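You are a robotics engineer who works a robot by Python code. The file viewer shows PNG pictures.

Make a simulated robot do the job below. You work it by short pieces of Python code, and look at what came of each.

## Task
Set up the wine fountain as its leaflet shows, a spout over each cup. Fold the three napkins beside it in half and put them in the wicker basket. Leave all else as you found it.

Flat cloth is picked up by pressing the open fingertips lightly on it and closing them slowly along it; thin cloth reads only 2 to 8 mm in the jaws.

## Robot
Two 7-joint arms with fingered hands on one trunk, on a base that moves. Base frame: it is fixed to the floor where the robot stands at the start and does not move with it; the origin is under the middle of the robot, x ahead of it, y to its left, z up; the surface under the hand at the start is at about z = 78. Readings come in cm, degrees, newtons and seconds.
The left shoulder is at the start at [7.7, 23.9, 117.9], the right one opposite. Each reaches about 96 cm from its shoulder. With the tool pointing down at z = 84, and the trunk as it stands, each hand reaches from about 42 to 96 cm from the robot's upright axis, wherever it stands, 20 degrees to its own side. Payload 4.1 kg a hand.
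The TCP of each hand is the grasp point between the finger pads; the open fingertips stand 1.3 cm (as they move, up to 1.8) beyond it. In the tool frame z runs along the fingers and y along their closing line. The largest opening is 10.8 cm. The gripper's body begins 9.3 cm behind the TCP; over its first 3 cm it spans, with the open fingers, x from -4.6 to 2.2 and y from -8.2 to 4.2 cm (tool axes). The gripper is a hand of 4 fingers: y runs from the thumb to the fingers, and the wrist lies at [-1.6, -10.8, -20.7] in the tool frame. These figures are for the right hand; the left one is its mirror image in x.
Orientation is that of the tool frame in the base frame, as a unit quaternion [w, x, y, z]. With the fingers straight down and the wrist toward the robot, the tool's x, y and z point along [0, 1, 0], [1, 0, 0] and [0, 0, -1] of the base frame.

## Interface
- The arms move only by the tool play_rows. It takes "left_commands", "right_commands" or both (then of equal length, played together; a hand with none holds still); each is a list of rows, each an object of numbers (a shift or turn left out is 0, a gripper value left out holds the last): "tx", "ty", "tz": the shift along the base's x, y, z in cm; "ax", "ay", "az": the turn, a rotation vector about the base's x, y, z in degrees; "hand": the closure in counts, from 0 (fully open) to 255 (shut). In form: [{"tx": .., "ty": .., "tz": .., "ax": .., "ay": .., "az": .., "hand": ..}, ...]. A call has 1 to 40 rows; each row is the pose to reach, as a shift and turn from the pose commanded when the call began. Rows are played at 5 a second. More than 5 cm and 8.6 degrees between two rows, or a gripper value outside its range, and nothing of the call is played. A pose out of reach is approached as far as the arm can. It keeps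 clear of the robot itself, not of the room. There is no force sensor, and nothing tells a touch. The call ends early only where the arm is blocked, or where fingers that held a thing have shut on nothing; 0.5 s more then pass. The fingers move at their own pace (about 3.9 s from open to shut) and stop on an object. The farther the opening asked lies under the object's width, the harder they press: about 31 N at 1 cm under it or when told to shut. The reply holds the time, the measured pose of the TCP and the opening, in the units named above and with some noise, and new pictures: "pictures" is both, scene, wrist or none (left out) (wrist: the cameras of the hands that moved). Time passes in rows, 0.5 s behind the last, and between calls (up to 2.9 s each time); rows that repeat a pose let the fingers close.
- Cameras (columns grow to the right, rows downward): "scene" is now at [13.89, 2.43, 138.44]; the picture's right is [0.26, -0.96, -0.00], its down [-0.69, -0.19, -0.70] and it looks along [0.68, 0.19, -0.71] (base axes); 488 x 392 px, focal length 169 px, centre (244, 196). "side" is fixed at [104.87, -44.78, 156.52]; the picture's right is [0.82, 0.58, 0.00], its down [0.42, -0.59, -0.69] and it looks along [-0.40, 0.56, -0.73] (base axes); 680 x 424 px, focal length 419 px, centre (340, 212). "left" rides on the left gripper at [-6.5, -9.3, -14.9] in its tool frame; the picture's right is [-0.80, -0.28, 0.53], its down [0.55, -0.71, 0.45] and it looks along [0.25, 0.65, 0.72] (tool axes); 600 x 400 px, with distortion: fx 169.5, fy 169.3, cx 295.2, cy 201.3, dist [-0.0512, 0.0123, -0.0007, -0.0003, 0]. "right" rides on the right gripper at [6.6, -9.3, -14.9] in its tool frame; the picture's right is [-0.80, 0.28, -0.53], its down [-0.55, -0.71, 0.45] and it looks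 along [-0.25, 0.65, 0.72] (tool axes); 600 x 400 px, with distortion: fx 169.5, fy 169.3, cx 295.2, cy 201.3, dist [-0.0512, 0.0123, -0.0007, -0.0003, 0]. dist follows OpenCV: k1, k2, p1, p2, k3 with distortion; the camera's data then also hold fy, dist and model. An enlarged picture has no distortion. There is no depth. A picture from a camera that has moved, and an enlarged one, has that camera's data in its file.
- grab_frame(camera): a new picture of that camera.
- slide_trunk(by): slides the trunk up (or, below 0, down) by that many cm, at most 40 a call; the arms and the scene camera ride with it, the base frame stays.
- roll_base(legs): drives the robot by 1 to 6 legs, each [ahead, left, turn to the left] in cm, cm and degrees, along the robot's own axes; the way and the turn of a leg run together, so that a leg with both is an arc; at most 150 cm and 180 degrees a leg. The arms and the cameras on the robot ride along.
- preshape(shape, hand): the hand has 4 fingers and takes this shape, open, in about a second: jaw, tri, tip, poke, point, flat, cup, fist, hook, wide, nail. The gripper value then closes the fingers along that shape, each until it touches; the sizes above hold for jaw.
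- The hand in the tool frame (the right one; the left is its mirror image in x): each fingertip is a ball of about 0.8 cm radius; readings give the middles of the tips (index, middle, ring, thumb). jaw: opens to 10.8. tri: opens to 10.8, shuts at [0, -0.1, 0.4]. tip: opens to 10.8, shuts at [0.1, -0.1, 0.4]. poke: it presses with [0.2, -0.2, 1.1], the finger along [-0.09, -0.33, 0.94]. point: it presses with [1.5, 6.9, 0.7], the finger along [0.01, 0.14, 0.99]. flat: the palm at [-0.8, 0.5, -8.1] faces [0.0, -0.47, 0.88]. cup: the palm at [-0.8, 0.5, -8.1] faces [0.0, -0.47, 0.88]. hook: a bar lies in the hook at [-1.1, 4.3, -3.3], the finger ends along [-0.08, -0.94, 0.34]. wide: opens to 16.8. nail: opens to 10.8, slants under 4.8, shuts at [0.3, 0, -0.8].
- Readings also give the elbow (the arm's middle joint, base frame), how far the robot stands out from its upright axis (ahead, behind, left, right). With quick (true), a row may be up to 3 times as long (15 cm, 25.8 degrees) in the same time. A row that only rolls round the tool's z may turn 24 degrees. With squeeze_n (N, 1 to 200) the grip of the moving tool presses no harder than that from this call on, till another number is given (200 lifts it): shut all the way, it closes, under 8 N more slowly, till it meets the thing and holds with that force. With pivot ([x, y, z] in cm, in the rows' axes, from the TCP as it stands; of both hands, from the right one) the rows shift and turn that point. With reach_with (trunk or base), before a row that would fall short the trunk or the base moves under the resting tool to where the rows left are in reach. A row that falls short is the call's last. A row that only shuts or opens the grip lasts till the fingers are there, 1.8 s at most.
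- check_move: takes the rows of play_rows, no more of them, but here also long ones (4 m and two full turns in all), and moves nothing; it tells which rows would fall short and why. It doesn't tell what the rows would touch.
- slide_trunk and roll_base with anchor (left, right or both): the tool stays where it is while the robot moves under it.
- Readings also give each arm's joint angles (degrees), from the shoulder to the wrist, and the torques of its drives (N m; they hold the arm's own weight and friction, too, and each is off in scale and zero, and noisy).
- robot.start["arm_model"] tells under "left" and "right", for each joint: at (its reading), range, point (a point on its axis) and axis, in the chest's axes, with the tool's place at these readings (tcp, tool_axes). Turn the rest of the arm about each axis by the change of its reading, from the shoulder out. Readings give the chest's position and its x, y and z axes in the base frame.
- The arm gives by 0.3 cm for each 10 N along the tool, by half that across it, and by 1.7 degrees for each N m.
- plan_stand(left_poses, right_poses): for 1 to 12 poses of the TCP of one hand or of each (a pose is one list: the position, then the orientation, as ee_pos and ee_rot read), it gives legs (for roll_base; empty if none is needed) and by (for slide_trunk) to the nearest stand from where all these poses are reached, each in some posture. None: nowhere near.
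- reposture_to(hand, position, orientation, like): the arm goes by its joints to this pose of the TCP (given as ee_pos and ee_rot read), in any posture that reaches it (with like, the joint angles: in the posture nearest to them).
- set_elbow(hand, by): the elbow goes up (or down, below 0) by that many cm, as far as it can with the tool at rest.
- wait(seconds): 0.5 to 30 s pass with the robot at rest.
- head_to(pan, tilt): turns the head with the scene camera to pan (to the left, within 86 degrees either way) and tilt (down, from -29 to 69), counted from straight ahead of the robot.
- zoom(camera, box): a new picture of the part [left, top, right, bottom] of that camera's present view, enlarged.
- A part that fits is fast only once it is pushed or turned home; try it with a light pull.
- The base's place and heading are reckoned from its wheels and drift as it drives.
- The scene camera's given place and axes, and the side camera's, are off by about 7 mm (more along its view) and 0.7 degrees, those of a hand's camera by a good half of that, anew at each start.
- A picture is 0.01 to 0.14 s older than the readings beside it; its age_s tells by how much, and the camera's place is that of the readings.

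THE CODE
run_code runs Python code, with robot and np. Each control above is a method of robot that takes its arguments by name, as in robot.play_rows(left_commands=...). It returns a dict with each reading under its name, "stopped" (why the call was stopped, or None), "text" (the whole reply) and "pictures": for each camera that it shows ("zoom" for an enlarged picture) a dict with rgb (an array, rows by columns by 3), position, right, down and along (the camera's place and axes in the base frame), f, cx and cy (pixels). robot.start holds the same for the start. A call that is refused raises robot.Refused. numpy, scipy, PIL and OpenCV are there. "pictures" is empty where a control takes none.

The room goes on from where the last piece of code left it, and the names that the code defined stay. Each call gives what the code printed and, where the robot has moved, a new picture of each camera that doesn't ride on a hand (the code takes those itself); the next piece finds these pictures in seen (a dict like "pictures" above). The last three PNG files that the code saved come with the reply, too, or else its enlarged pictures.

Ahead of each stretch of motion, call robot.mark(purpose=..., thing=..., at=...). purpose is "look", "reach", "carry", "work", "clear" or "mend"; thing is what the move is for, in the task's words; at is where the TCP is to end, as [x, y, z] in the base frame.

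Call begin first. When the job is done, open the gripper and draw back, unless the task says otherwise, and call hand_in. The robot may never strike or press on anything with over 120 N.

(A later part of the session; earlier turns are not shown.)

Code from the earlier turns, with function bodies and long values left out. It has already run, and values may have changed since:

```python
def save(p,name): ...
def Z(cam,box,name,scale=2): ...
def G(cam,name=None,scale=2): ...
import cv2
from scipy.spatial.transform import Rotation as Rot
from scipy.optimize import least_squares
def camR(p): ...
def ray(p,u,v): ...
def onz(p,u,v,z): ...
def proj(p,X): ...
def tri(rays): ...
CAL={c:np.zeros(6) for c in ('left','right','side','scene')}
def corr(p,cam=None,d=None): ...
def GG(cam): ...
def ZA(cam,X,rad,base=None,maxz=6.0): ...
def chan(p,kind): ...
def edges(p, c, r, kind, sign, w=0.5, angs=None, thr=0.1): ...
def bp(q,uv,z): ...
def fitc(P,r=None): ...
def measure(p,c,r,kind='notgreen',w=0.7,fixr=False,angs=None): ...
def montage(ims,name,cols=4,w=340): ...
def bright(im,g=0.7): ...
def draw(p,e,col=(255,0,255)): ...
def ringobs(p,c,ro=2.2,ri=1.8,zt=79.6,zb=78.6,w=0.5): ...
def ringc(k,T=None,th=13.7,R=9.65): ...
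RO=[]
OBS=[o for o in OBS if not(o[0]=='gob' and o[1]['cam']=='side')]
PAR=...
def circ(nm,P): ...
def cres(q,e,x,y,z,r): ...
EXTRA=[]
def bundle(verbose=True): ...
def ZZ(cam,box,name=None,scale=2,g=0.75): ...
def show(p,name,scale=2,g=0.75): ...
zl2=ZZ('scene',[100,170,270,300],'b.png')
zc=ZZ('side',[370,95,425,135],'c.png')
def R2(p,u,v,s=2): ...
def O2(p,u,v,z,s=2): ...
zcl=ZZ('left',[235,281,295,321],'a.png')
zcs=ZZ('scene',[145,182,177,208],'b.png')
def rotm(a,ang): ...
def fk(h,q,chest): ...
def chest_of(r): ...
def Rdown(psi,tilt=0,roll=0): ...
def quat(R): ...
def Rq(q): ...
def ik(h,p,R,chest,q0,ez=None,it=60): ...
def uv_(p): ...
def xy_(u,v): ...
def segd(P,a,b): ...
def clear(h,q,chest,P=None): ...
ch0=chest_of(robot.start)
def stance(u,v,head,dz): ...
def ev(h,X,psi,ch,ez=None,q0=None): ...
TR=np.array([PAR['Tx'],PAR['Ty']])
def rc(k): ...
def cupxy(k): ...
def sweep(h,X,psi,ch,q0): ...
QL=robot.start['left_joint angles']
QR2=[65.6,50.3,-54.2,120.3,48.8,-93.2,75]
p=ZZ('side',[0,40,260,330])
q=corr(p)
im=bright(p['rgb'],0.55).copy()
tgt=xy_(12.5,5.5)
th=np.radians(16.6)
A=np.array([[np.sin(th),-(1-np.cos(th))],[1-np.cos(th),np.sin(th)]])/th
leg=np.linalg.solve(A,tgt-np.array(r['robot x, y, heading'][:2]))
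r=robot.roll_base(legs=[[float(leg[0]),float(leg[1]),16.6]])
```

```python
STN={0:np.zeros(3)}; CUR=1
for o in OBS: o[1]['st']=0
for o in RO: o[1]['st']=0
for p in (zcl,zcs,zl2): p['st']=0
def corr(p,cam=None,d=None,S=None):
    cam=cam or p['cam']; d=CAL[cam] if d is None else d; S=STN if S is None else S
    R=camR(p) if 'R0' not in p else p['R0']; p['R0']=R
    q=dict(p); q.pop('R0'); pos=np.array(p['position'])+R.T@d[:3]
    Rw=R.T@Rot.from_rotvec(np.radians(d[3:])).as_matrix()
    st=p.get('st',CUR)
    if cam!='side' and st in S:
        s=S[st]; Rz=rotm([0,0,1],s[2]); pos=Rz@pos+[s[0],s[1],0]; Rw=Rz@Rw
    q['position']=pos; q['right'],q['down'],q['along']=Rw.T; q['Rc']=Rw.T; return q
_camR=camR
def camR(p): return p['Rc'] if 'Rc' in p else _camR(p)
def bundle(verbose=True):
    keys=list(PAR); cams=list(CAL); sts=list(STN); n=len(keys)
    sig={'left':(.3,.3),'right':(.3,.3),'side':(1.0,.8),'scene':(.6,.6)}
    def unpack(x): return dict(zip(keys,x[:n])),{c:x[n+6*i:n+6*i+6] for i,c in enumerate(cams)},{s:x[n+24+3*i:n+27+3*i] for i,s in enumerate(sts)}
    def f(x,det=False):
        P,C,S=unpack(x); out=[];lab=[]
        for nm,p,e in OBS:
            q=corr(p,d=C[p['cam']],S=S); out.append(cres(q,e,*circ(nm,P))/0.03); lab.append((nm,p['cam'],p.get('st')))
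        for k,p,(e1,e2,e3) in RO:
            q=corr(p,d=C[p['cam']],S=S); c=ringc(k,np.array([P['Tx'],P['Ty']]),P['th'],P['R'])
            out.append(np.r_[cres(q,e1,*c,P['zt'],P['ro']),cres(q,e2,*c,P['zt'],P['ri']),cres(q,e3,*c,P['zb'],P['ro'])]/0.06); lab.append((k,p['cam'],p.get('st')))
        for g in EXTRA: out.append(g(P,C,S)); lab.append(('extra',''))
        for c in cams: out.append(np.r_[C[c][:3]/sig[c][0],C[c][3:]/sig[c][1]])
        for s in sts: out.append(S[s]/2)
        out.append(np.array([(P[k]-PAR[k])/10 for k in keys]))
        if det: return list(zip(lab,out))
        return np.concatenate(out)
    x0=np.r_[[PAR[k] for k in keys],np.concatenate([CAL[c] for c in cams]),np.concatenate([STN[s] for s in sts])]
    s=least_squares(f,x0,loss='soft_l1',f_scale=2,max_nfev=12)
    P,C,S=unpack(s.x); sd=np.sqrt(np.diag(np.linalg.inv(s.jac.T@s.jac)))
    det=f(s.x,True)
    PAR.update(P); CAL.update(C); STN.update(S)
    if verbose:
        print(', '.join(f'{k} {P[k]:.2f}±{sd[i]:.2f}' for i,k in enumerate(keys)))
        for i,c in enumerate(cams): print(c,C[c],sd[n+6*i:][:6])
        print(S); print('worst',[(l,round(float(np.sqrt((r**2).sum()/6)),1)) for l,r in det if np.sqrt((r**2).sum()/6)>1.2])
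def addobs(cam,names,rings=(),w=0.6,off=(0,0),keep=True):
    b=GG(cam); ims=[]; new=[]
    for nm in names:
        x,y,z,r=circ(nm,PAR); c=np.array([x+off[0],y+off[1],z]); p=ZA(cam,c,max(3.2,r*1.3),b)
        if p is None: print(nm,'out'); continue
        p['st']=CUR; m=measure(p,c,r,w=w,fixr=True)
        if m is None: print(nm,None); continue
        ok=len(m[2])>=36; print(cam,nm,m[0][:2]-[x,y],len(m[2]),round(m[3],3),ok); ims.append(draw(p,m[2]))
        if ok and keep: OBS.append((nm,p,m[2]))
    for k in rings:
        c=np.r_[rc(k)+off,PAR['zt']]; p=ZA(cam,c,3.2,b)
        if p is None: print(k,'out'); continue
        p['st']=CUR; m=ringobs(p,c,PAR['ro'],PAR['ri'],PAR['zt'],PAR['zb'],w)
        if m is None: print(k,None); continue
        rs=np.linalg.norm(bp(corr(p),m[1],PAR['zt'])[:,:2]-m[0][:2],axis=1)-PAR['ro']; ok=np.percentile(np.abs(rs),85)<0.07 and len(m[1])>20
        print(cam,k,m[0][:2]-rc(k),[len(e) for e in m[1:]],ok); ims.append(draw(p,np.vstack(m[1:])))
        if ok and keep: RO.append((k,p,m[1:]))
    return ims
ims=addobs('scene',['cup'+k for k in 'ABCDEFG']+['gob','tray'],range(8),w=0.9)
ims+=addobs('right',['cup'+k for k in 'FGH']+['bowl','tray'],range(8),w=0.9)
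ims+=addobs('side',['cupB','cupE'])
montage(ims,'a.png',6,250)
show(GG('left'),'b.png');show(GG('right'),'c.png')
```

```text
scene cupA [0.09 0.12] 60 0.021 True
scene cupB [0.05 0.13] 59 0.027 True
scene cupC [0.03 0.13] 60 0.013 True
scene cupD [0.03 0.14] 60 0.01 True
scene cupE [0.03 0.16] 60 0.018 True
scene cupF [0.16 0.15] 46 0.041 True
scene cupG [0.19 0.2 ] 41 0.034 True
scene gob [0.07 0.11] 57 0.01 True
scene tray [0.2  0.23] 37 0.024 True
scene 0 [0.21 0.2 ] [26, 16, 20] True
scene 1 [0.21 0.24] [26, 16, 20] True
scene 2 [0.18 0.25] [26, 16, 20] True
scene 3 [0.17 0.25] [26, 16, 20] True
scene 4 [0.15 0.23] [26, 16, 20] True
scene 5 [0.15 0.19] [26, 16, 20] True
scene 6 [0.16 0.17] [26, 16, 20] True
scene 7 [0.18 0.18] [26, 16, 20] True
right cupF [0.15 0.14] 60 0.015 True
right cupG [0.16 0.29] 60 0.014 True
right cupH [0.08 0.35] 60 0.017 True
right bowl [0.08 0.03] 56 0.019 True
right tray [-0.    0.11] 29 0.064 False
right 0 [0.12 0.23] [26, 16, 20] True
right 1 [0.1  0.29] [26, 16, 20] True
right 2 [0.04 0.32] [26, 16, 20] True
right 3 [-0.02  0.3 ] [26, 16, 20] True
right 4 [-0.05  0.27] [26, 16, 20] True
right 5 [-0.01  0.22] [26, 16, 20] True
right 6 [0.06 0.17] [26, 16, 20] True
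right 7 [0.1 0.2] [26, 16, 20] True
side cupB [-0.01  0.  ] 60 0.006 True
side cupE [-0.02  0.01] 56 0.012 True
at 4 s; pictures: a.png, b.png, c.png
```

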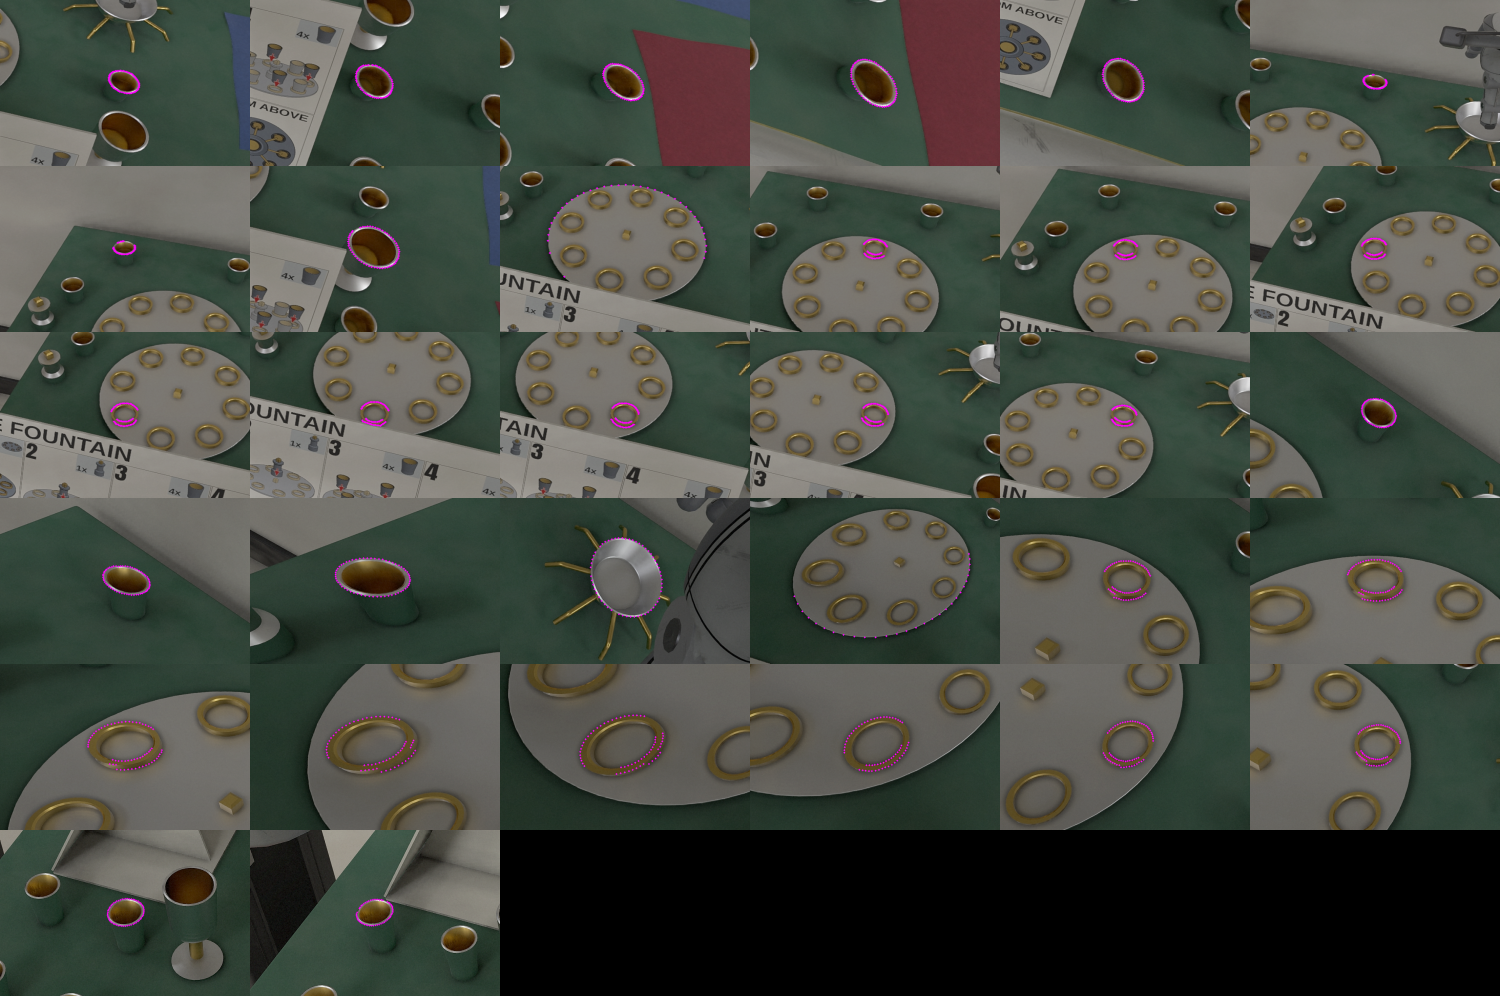

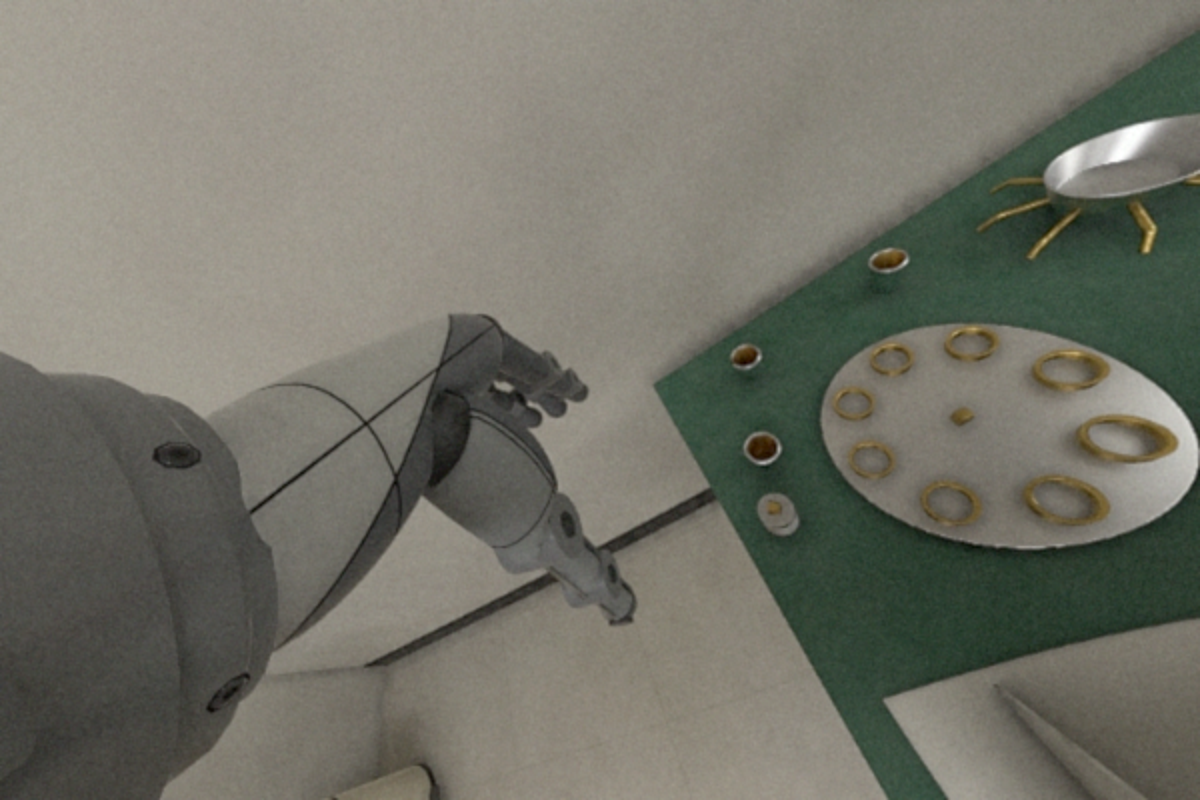

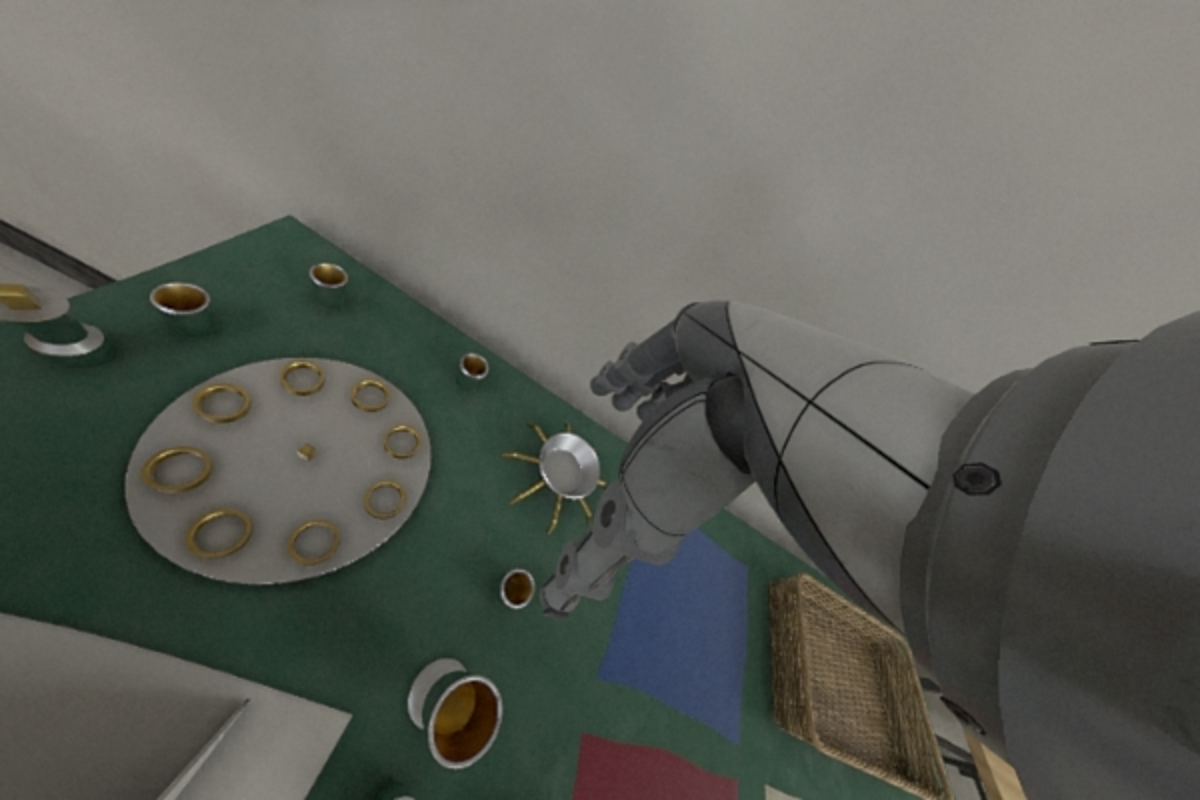

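```python
PAR.update(colx=55.2,coly=54.7,colbz=80.9,colbr=2.05)
ims=addobs('left',['cup'+k for k in 'FGH']+['bowl'],range(8),w=0.7)
ims+=addobs('right',['cupA','gob'])
def colobs(p):
    q=corr(p); c=np.array([PAR['colx'],PAR['coly'],PAR['colbz']]); a0=np.degrees(np.arctan2(*(q['position'][:2]-c[:2])[::-1]))
    e=edges(p,c,PAR['colbr'],'notgreen',1,0.5,a0+np.arange(-100,101,5)); ims.append(draw(p,e)); OBS.append(('colb',p,e))
zc['st']=0
for p in (zc,zcl): colobs(p)
for cam in ('right','scene'):
    p=ZA(cam,[55.2,54.7,82],4); p['st']=1; colobs(p)
montage(ims,'a.png',6,250)
bundle()
r=robot.preshape(shape='tri',hand='left'); print(r['text'])
show(GG('left'),'b.png')
```

```text
left cupF [0.18 0.02] 60 0.015 True
left cupG [0.19 0.11] 60 0.017 True
left cupH [0.11 0.17] 60 0.019 True
left bowl [ 0.07 -0.01] 43 0.018 True
left 0 [0.16 0.07] [26, 16, 20] True
left 1 [0.16 0.11] [26, 16, 20] True
left 2 [0.13 0.11] [26, 16, 20] True
left 3 [0.07 0.08] [26, 16, 20] True
left 4 [0.03 0.08] [26, 16, 20] True
left 5 [0.03 0.07] [26, 16, 19] True
left 6 [0.07 0.05] [26, 16, 20] True
left 7 [0.12 0.05] [26, 16, 20] True
right cupA [-0.    0.05] 60 0.017 True
right gob [-0.06  0.04] 60 0.007 True
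cupz 82.86±0.21, cupr 2.07±0.00, Tx 62.36±0.21, Ty 34.31±0.21, th 13.79±0.20, R 9.73±0.01, ro 2.12±0.01, ri 1.80±0.01, zt 79.85±0.21, zb 78.81±0.21, trayr 13.08±0.01, trayz 78.80±0.21, bowlx 84.18±0.22, bowly 11.24±0.24, bowlz 83.48±0.21, bowlr 5.04±0.01, gobx 55.47±0.23, goby 5.37±0.21, gobz 89.42±0.21, gobr 2.93±0.01, gobfz 78.26±0.21, gobfr 3.04±0.01, cupAx 67.12±0.23, cupAy 6.58±0.22, cupBx 47.39±0.23, cupBy 2.86±0.21, cupCx 51.53±0.25, cupCy -10.47±0.21, cupDx 40.95±0.26, cupDy -12.24±0.22, cupEx 36.65±0.24, cupEy 0.22±0.22, cupFx 84.38±0.21, cupFy 31.67±0.24, cupGx 77.43±0.22, cupGy 52.54±0.22, cupHx 63.36±0.22, cupHy 54.45±0.21, colx 55.25±0.22, coly 55.06±0.21, colbz 80.14±0.21, colbr 1.93±0.01
left [-0.18 -0.08  0.09  0.22 -0.22 -0.47] [0.21 0.21 0.22 0.11 0.09 0.14]
right [ 0.04  0.1   0.26 -0.03 -0.07  0.31] [0.2  0.21 0.22 0.11 0.09 0.14]
side [-0.37 -0.17 -0.94 -0.06  0.3  -0.05] [0.39 0.22 0.22 0.03 0.14 0.14]
scene [-0.66  0.39 -1.01  0.04 -0.38 -0.22] [0.24 0.21 0.22 0.03 0.14 0.14]
{0: array([-0.12, -0.05, -0.14])}
worst [((3, 'left', 0), 2.2), ((5, 'left', 0), 1.9), ((4, 'scene', 1), 2.9), ((0, 'right', 1), 2.5), ((1, 'right', 1), 2.0), ((2, 'right', 1), 1.9), ((3, 'right', 1), 2.9), ((4, 'right', 1), 2.3), ((6, 'right', 1), 1.4), ((7, 'right', 1), 2.6), ((2, 'left', 1), 2.7), ((3, 'left', 1), 2.9), ((4, 'left', 1), 2.9), ((5, 'left', 1), 1.3)]
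time_s: 5.4
left_ee_pos: [52.73, 61.81, 111.88]
left_ee_rot: [0.0, 0.598, 0.802, -0.002]
left_opening: 10.53
left_shape: tri
left_fingertips: [[-1.0, 6.12, 0.4], [1.0, 6.14, 0.47], [2.64, -0.78, -5.45], [0.64, -6.09, 0.23]]
left_joint angles: [17.6, 66.6, -12.2, 132.2, 49.2, -84.0, 48.0]
left_joint torques: [13.52, 12.86, 8.98, 2.32, -1.3, 0.5, -0.28]
left_elbow: [11.4, 70.2, 120.0]
right_ee_pos: [66.37, 15.09, 110.62]
right_ee_rot: [0.0, 0.597, 0.802, -0.001]
right_opening: 10.79
right_shape: jaw
right_fingertips: [[0.84, 6.09, 0.42], [-1.03, 6.14, 0.44], [-2.82, 6.31, 0.03], [-0.7, -6.1, 0.22]]
right_joint angles: [65.5, 50.3, -54.1, 120.4, -131.1, 93.3, -105.1]
right_joint torques: [18.91, 7.0, 8.8, 0.04, -0.01, -0.43, -0.08]
right_elbow: [61.9, -22.5, 128.9]
trunk travel left (down, up): [-84.4, 9.6]
robot x, y, heading: [10.63, 9.15, 16.6]
stands out: [64.0, 29.0, 67.0, 52.0]
chest position: [10.92, 9.47, 133.73]
chest axes: [[0.9582, 0.2861, -0.0035], [-0.2861, 0.9582, -0.0009], [0.0031, 0.0018, 1.0]]
head pan, tilt: [15.3, 45.1]
at 5 s; pictures: scene, side, a.png, b.png
```

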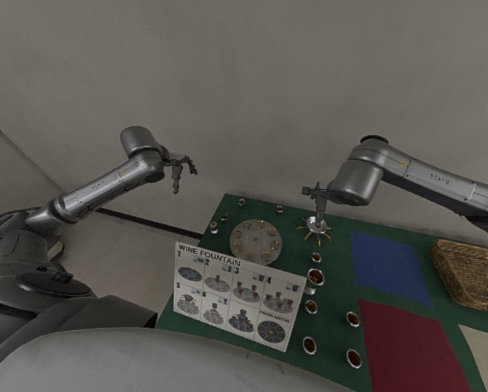

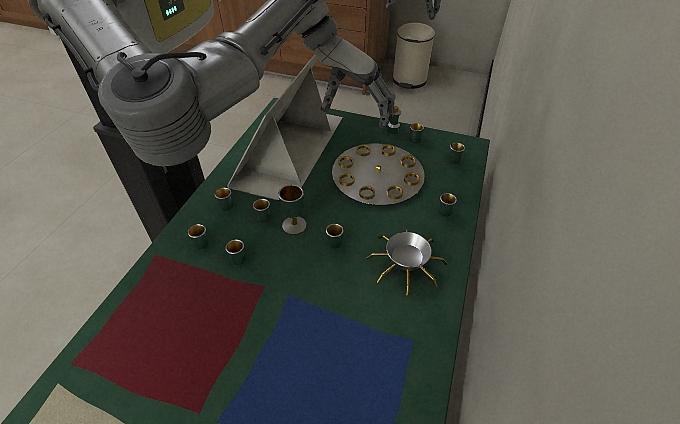

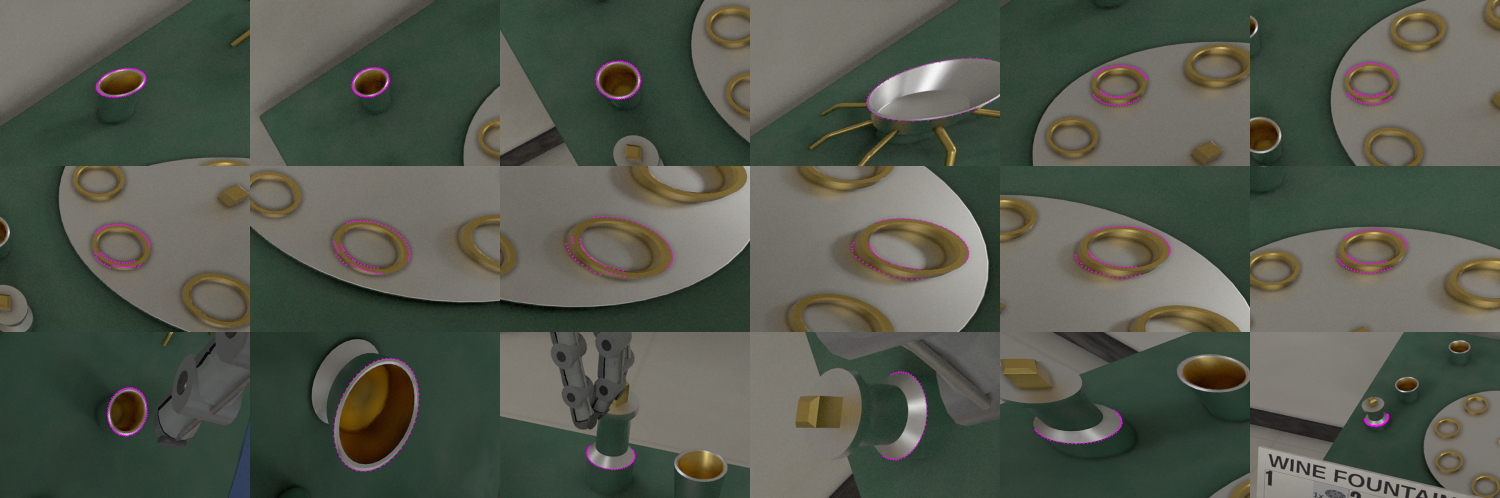

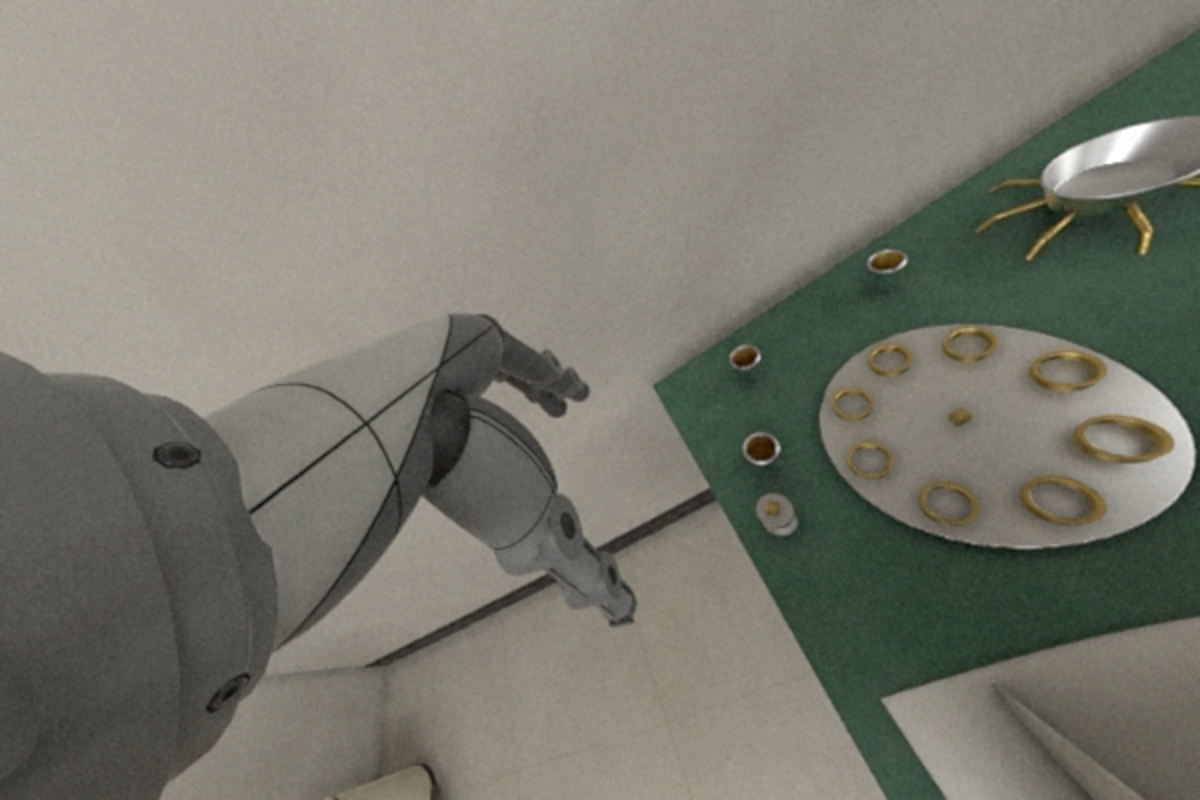

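```python
from scipy.spatial.transform import Slerp
LAST=r
def pose(h,r=None):
    r=r or LAST; return np.array(r[h+'_ee_pos'],float),Rq(r[h+'_ee_rot'])
CMD={h:[*pose(h),0] for h in ('left','right')}
def sync(h): CMD[h][0],CMD[h][1]=pose(h)
def psi_of(R): return np.degrees(np.arctan2(R[1,1],R[0,1]))
def tilt_of(R): return np.degrees(Rot.from_matrix(R@Rdown(psi_of(R)).T).as_rotvec())
def W(p,psi=None,hand=None,v=4.0,hold=0): return dict(p=np.array(p,float),R=None if psi is None else (Rdown(psi) if np.isscalar(psi) else psi),hand=hand,v=v,hold=hold)
def plan(h,wps,smooth=1.2,start=None):
    p,R,g=start or CMD[h]; T=[0];P=[p];Rs=[R];Gs=[g]
    for w in wps:
        R2_=R if w['R'] is None else w['R']; g2=g if w['hand'] is None else w['hand']
        ang=np.degrees(np.linalg.norm(Rot.from_matrix(R2_@R.T).as_rotvec()))
        dt=max(np.linalg.norm(w['p']-p)/w['v'],ang/7.5,0.3)
        T.append(T[-1]+dt);P.append(w['p']);Rs.append(R2_);Gs.append(g2); p,R,g=w['p'],R2_,g2
        if w['hold']: T.append(T[-1]+w['hold']);P.append(p);Rs.append(R);Gs.append(g)
    T=np.array(T); n=int(np.ceil(T[-1]+smooth-1e-6)); sc=(n-smooth)/T[-1]; T=T*sc
    sl=Slerp(T,Rot.from_matrix(np.array(Rs))); P=np.array(P); out=[]
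    for i in range(1,n+1):
        ts=np.clip(np.linspace(i-smooth,i,9),0,T[-1])
        out.append((np.array([np.interp(ts,T,P[:,k]).mean() for k in range(3)]),sl(ts).mean().as_matrix(),float(np.interp(ts,T,Gs).mean())))
    return out
def rows_of(h,path):
    p0,R0,_=CMD[h]; rows=[]
    for p,R,g in path:
        d=p-p0; a=np.degrees(Rot.from_matrix(R@R0.T).as_rotvec())
        rows.append(dict(tx=float(d[0]),ty=float(d[1]),tz=float(d[2]),ax=float(a[0]),ay=float(a[1]),az=float(a[2]),hand=float(round(g))))
    return rows
def state(h,r=None):
    r=r or LAST; p,R=pose(h,r); q=r[h+'_joint angles']; el=np.array(r[h+'_elbow'])
    print(h,'t',r['time_s'],'pos',p,'err',p-CMD[h][0],'psi %.1f'%psi_of(R),'tilt',tilt_of(R)[:2],'open',r[h+'_opening'],'\n   q',q,'elbow uvz',uv_(el).round(0),el[2],'clr',clear(h,q,chest_of(r)).round(0),'\n   tau',r[h+'_joint torques'],'tips',r[h+'_fingertips'],'stopped',r['stopped'])
def play(paths,quiet=False,**kw):
    global LAST
    n=max(len(p) for p in paths.values()); paths={h:p+[p[-1]]*(n-len(p)) for h,p in paths.items()}
    for i in range(0,n,40):
        r=robot.play_rows(**{h+'_commands':rows_of(h,p[i:i+40]) for h,p in paths.items()},**kw); LAST=r
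        for h,p in paths.items(): CMD[h]=list(p[i:i+40][-1])
        bad=r['stopped'] or 'short' in r['text']
        if bad:
            print('!!',r['text']); break
    if not quiet:
        for h in paths: state(h)
    return r
def go(h,wps,smooth=1.2,**kw): return play({h:plan(h,wps,smooth)},**kw)
def sim(h,path,q=None,step=3):
    q=np.array(LAST[h+'_joint angles'] if q is None else q,float); ch=chest_of(LAST); mn=99
    for i,(p,R,g) in enumerate(path):
        q,e=ik(h,p,R,ch,q); c=clear(h,q,ch); el=fk(h,q,ch)[2][3]; mn=min(mn,c.min())
        if i%step==0 or i==len(path)-1: print(i,uv_(p).round(0),p[2].round(0),round(psi_of(R)),q.round(0),round(e,1),uv_(el).round(0),el[2].round(0),c.round(0))
    return q
COL=np.array([PAR['colx'],PAR['coly']]); TR=np.array([PAR['Tx'],PAR['Ty']])
path=plan('left',[W([*COL,93],-75,120),W([*COL,83.6],-75),W([*COL,90]),W([*TR,88],-40.5),W([*TR,84.4])])
q=sim('left',path,step=2)
```

```text
0 [68. 44.] 111.0 13 [ 17.  66. -13. 131.  50. -82.  44.] 0.0 [31. 64.] 120.0 [24. 21. 21. 23. 21. 21.]
2 [68. 43.] 108.0 -1 [ 15.  66. -14. 128.  56. -72.  29.] 0.0 [30. 64.] 119.0 [25. 21. 20. 21. 20. 18.]
4 [68. 42.] 105.0 -16 [ 15.  66. -16. 124.  64. -66.  11.] 0.0 [30. 64.] 119.0 [24. 20. 19. 20. 18. 16.]
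6 [68. 40.] 102.0 -31 [ 18.  65. -20. 119.  74. -63.  -8.] 0.0 [31. 63.] 119.0 [24. 20. 18. 19. 18. 14.]
8 [69. 39.] 99.0 -46 [ 21.  63. -23. 113.  84. -65. -28.] 0.0 [33. 62.] 118.0 [22. 18. 17. 19. 18. 13.]
10 [69. 38.] 96.0 -61 [ 25.  60. -27. 106.  90. -69. -46.] 0.0 [36. 61.] 117.0 [20. 16. 16. 20. 18. 13.]
12 [69. 37.] 92.0 -74 [ 28.  55. -31.  99.  94. -75. -61.] 0.0 [38. 59.] 116.0 [17. 13. 14. 20. 19. 14.]
14 [69. 37.] 85.0 -75 [ 27.  50. -34.  90.  91. -72. -69.] 0.0 [38. 57.] 113.0 [14. 10. 11. 19. 20. 15.]
16 [69. 36.] 89.0 -74 [ 28.  53. -33.  96.  91. -73. -63.] 0.0 [38. 58.] 114.0 [16. 12. 12. 19. 19. 14.]
18 [69. 29.] 89.0 -62 [ 27.  49. -36. 104.  78. -65. -41.] 0.0 [38. 56.] 112.0 [14.  7.  8. 16. 17. 11.]
20 [69. 21.] 89.0 -50 [ 26.  41. -41. 108.  59. -62. -18.] 0.0 [39. 52.] 108.0 [ 9.  0.  1. 13. 15.  9.]
22 [70. 15.] 86.0 -41 [ 25.  32. -44. 106.  43. -62.  -4.] 0.0 [39. 47.] 104.0 [ 4. -5. -4. 11. 13.  9.]
23 [70. 15.] 84.0 -41 [ 24.  31. -45. 104.  42. -60.  -5.] 0.0 [38. 46.] 104.0 [ 4. -6. -5. 11. 13.  9.]
at 5 s; pictures: none, as the robot has not moved
```

```python
ch=chest_of(LAST)
def raise_(h,q,ez,ch=None):
    ch=ch or chest_of(LAST); t,R,pts,_=fk(h,q,ch)
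    for z in np.linspace(pts[3,2],ez,10): q,e=ik(h,t,R,ch,q,z)
    return q
for ez in (134,142):
    q0=raise_('left',LAST['left_joint angles'],ez); print(ez,q0); q=sim('left',path,q0,step=4)
```

```text
134 [ 30.34  88.3  -38.56 133.14  51.05 -62.22  63.27]
0 [68. 44.] 111.0 13 [ 30.  88. -39. 132.  52. -60.  60.] 0.0 [30. 67.] 134.0 [30. 29. 25. 23. 21. 21.]
4 [68. 42.] 105.0 -16 [ 31.  85. -46. 125.  66. -43.  22.] 0.0 [31. 67.] 132.0 [30. 27. 22. 20. 18. 16.]
8 [69. 39.] 99.0 -46 [ 37.  77. -52. 114.  93. -44. -27.] 0.0 [35. 65.] 129.0 [27. 24. 20. 19. 18. 13.]
12 [69. 37.] 92.0 -74 [ 41.  65. -53.  99. 106. -59. -64.] 0.0 [40. 61.] 123.0 [22. 18. 18. 20. 19. 14.]
16 [69. 36.] 89.0 -74 [ 39.  62. -55.  96. 104. -58. -65.] 0.0 [41. 60.] 122.0 [20. 16. 16. 19. 19. 14.]
20 [69. 21.] 89.0 -50 [ 39.  52. -62. 109.  62. -45.  -7.] 0.0 [43. 56.] 116.0 [14.  7.  7. 12. 15.  9.]
23 [70. 15.] 84.0 -41 [ 35.  41. -63. 104.  44. -47.  10.] 0.0 [43. 50.] 110.0 [ 7. -1. -0. 10. 13.  9.]
142 [ 63.72  96.49 -80.94 133.81  46.67 -49.69  73.41]
0 [68. 44.] 111.0 13 [ 63.  96. -82. 132.  47. -47.  70.] 0.0 [31. 66.] 142.0 [32. 33. 25. 23. 21. 21.]
4 [68. 42.] 105.0 -16 [ 64.  91. -89. 125.  60. -27.  33.] 0.0 [34. 66.] 140.0 [32. 31. 22. 20. 18. 16.]
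8 [69. 39.] 99.0 -46 [ 69.  82. -93. 114. 106. -26. -32.] 0.0 [39. 63.] 138.0 [30. 28. 21. 20. 18. 13.]
12 [69. 37.] 92.0 -74 [ 61.  70. -83.  98. 123. -45. -73.] 0.0 [44. 60.] 131.0 [25. 23. 20. 21. 19. 14.]
16 [69. 36.] 89.0 -74 [ 59.  67. -84.  95. 122. -43. -73.] 0.0 [45. 59.] 130.0 [24. 20. 18. 19. 19. 14.]
20 [69. 21.] 89.0 -50 [ 62.  57. -97. 109.  56. -21.  14.] 0.0 [49. 55.] 127.0 [20. 13. 12. 12. 15.  9.]
23 [70. 15.] 84.0 -41 [ 50.  47. -87. 104.  37. -31.  31.] 0.0 [48. 52.] 118.0 [12.  5.  6. 10. 13.  9.]
at 5 s; pictures: none, as the robot has not moved
```

```python
robot.mark(purpose='reach',thing='column of the wine fountain',at=[*map(float,COL),83.6])
r=go('left',[W([*COL,91],-80,110)])
show(GG('left'),'b.png')
```

```text
left t 9.6 pos [55.14 55.01 91.11] err [-0.11 -0.05  0.11] psi -79.7 tilt [0.09 0.24] open 6.07 
   q [29.2, 54.2, -32.2, 96.6, 94.5, -77.5, -67.0] elbow uvz [38. 58.] 115.3 clr [16. 13. 14. 20. 19. 15.] 
   tau [17.29, 11.78, 9.44, 4.15, 0.12, 0.16, -0.24] tips [[-0.9, 3.75, 0.41], [0.91, 3.79, 0.4], [2.75, -0.81, -5.84], [0.48, -3.75, 0.28]] stopped None
at 10 s; pictures: scene, side, b.png
```

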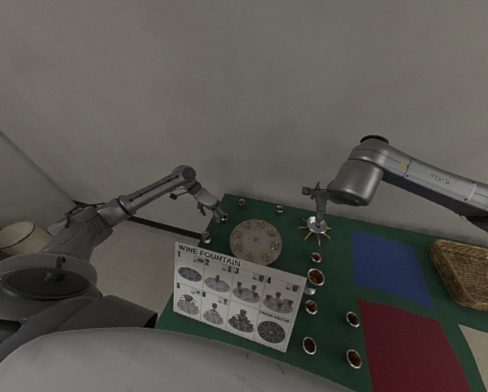

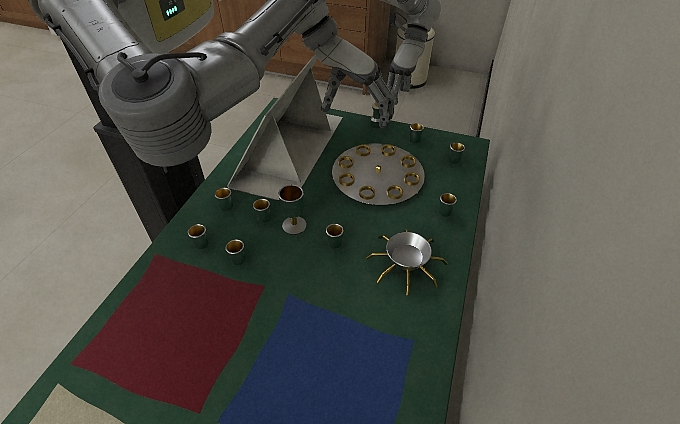

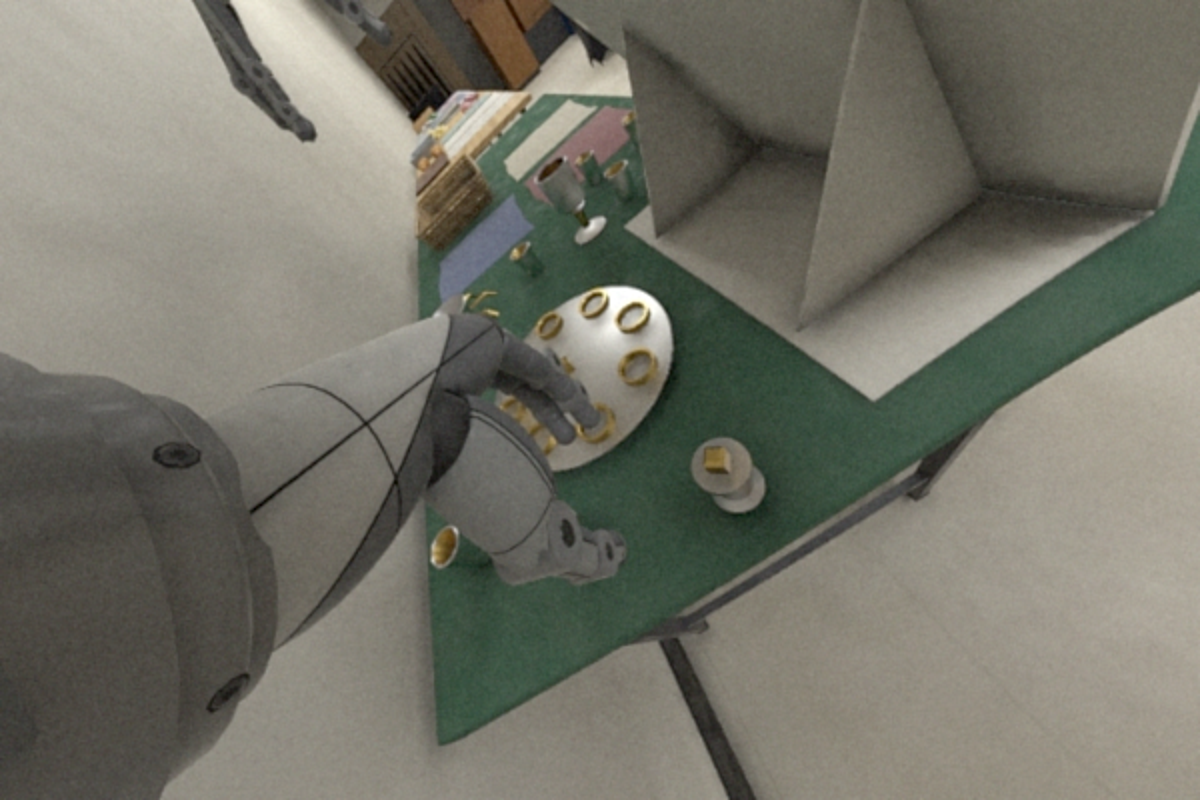

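```python
pl=GG('left'); q=corr(pl); print(proj(q,[[*COL,86.8],[*COL,80.1],LAST['left_ee_pos'],[*TR,80]])*2)
print(O2(pl,716,458,86.8))
za=ZZ('left',[325,205,400,270],'a.png'); zb=ZZ('side',[350,85,440,145],'b.png'); zc2=ZZ('scene',[190,195,260,255],'c.png')
```

```text
[[627.39 496.14]
 [665.92 517.93]
 [593.24 474.25]
 [568.26 365.55]]
[49.34 54.67 86.8 ]
at 10 s; pictures: a.png, b.png, c.png
```

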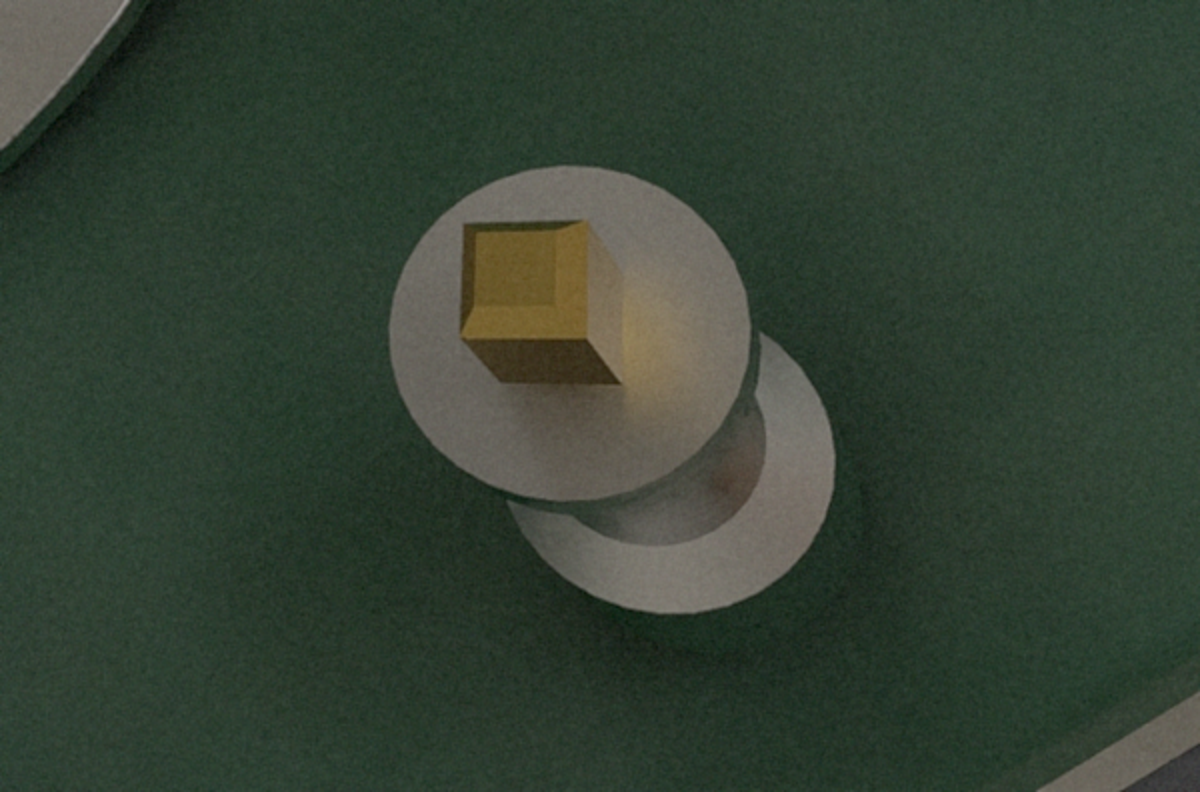

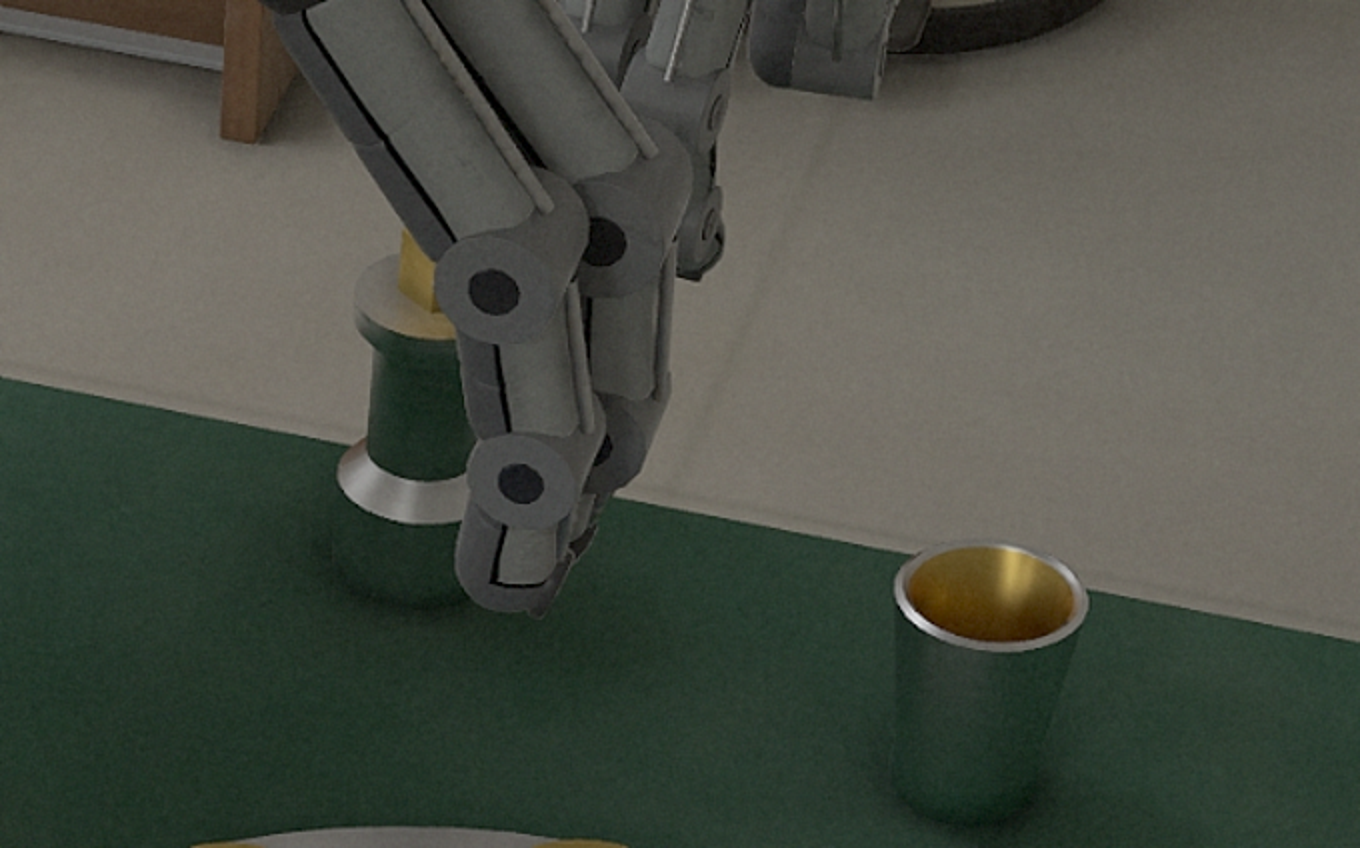

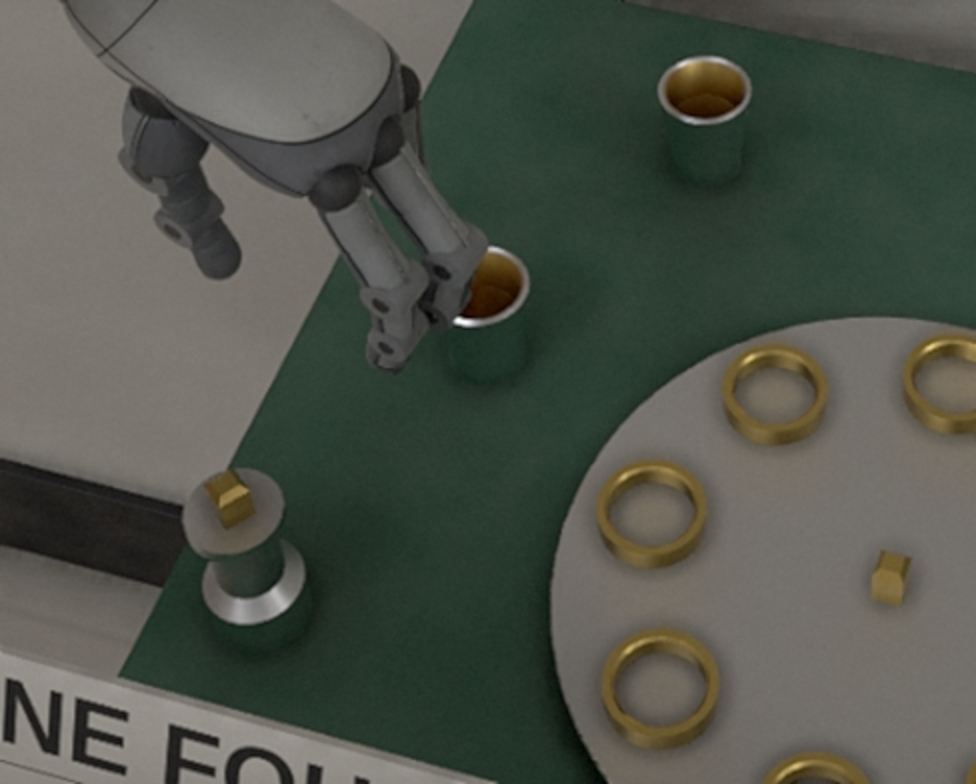

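```python
OBS=[o for o in OBS if not o[0].startswith('col')]
PAR.update(colx=49.35,coly=54.7,coltz=85.05,coltr=1.8)
for p in (za,zb,zc2): p['st']=1
ims=[]
def arcobs(nm,p,a_rng,w=0.4,kind='notgreen',keep=True):
    q=corr(p); x,y,z,r_=circ(nm,PAR); c=np.array([x,y,z]); a0=np.degrees(np.arctan2(*(q['position'][:2]-c[:2])[::-1]))
    e=edges(p,c,r_,kind,1,w,a0+np.array(a_rng)); ims.append(draw(p,e))
    if keep: OBS.append((nm,p,e))
    return e
arcobs('colb',za,np.arange(-90,91,5)); arcobs('colt',za,np.arange(90,271,5)); arcobs('colb',zc2,np.arange(-100,101,5)); arcobs('colt',zc2,np.arange(0,360,6));arcobs('colb',zb,np.arange(-90,11,5))
ims+=addobs('left',['cupA','cupG','gob','gobf','cupC','cupB'],[3,4,5,6],w=0.5)
ims+=addobs('scene',['cup'+k for k in 'ABCDEFG'],keep=False)
ims+=addobs('right',['cupH','bowl'],keep=False)
montage(ims,'a.png',6,250)
# prune ring outliers
def prune():
    for i,(k,p,es) in enumerate(RO):
        q=corr(p); c=rc(k); new=[]
        for e,(z,r_) in zip(es,[(PAR['zt'],PAR['ro']),(PAR['zt'],PAR['ri']),(PAR['zb'],PAR['ro'])]):
            if len(e):
                d=np.linalg.norm(bp(q,e,z)[:,:2]-c,axis=1)-r_; e=e[np.abs(d)<0.16]
                if len(e)<8: e=e[:0]
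            new.append(e)
        RO[i]=(k,p,tuple(new))
bundle(False); prune(); bundle()
for uv in [(464,224),(586,220),(588,340),(461,338)]: print(O2(za,*uv,86.5))
for uv in [(501,381),(622,384)]: print(O2(za,*uv,PAR['coltz']))
```

```text
left cupA [ 0.5  -0.87] 38 0.044 True
left cupG [ 0.33 -0.29] 57 0.011 True
left gob [ 0.2  -0.59] 14 0.094 False
left gobf [ 0.37 -0.7 ] 33 0.042 False
left cupC [-0.53 -0.14] 6 0.076 False
left cupB [ 0.32 -0.87] 27 0.046 False
left 3 [ 0.29 -0.4 ] [26, 16, 20] True
left 4 [ 0.23 -0.37] [26, 16, 20] False
left 5 [ 0.12 -0.22] [26, 16, 19] False
left 6 [ 0.25 -0.37] [25, 16, 20] False
scene cupA [-0.    0.07] 60 0.013 True
scene cupB [0.02 0.05] 58 0.014 True
scene cupC [0.03 0.07] 60 0.011 True
scene cupD [0.05 0.07] 60 0.008 True
scene cupE [0.04 0.06] 60 0.01 True
scene cupF [-0.02  0.06] 60 0.03 True
scene cupG [-0.04  0.02] 55 0.028 True
right cupH [0.   0.04] 60 0.005 True
right bowl [-0.01  0.12] 55 0.012 True
cupz 82.82±0.22, cupr 2.07±0.00, Tx 62.33±0.08, Ty 33.95±0.05, th 13.81±0.18, R 9.74±0.01, ro 2.14±0.01, ri 1.78±0.01, zt 79.79±0.22, zb 78.79±0.22, trayr 13.08±0.01, trayz 78.76±0.22, bowlx 84.16±0.15, bowly 10.88±0.11, bowlz 83.42±0.22, bowlr 5.03±0.01, gobx 55.46±0.17, goby 5.00±0.05, gobz 89.40±0.22, gobr 2.93±0.01, gobfz 78.22±0.22, gobfr 3.04±0.01, cupAx 67.11±0.16, cupAy 6.20±0.07, cupBx 47.38±0.17, cupBy 2.48±0.05, cupCx 51.53±0.22, cupCy -10.86±0.06, cupDx 40.95±0.22, cupDy -12.63±0.07, cupEx 36.64±0.18, cupEy -0.16±0.07, cupFx 84.33±0.09, cupFy 31.31±0.11, cupGx 77.40±0.03, cupGy 52.19±0.09, cupHx 63.34±0.02, cupHy 54.10±0.04, colx 49.14±0.02, coly 54.33±0.02, colbz 80.11±0.22, colbr 1.94±0.01, coltz 84.85±0.22, coltr 1.83±0.01
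left [ 0.05 -0.28  0.03  0.08 -0.08 -0.43] [0.12 0.1  0.16 0.1  0.08 0.13]
right [ 0.31  0.33  0.33 -0.1  -0.15  0.29] [0.13 0.13 0.18 0.1  0.08 0.13]
side [-0.63  0.1  -1.12 -0.04  0.32 -0.07] [0.37 0.17 0.19 0.03 0.13 0.13]
scene [-0.32  0.44 -1.14 -0.03 -0.41 -0.21] [0.15 0.17 0.17 0.03 0.13 0.13]
{0: array([-0.05, -0.1 , -0.12])}
worst [(('colt', 'scene', 1), 1.7), (('cupA', 'left', 1), 1.3), ((3, 'left', 0), 1.6), ((4, 'left', 0), 1.8), ((3, 'right', 1), 1.2), ((4, 'right', 1), 2.0), ((6, 'right', 1), 1.6), ((2, 'left', 1), 1.4), ((3, 'left', 1), 1.8)]
[49.48 53.63 86.5 ]
[48.37 54.04 86.5 ]
[48.78 55.2  86.5 ]
[49.9  54.76 86.5 ]
[49.92 54.67 84.85]
[48.79 55.11 84.85]
at 10 s; pictures: a.png
```

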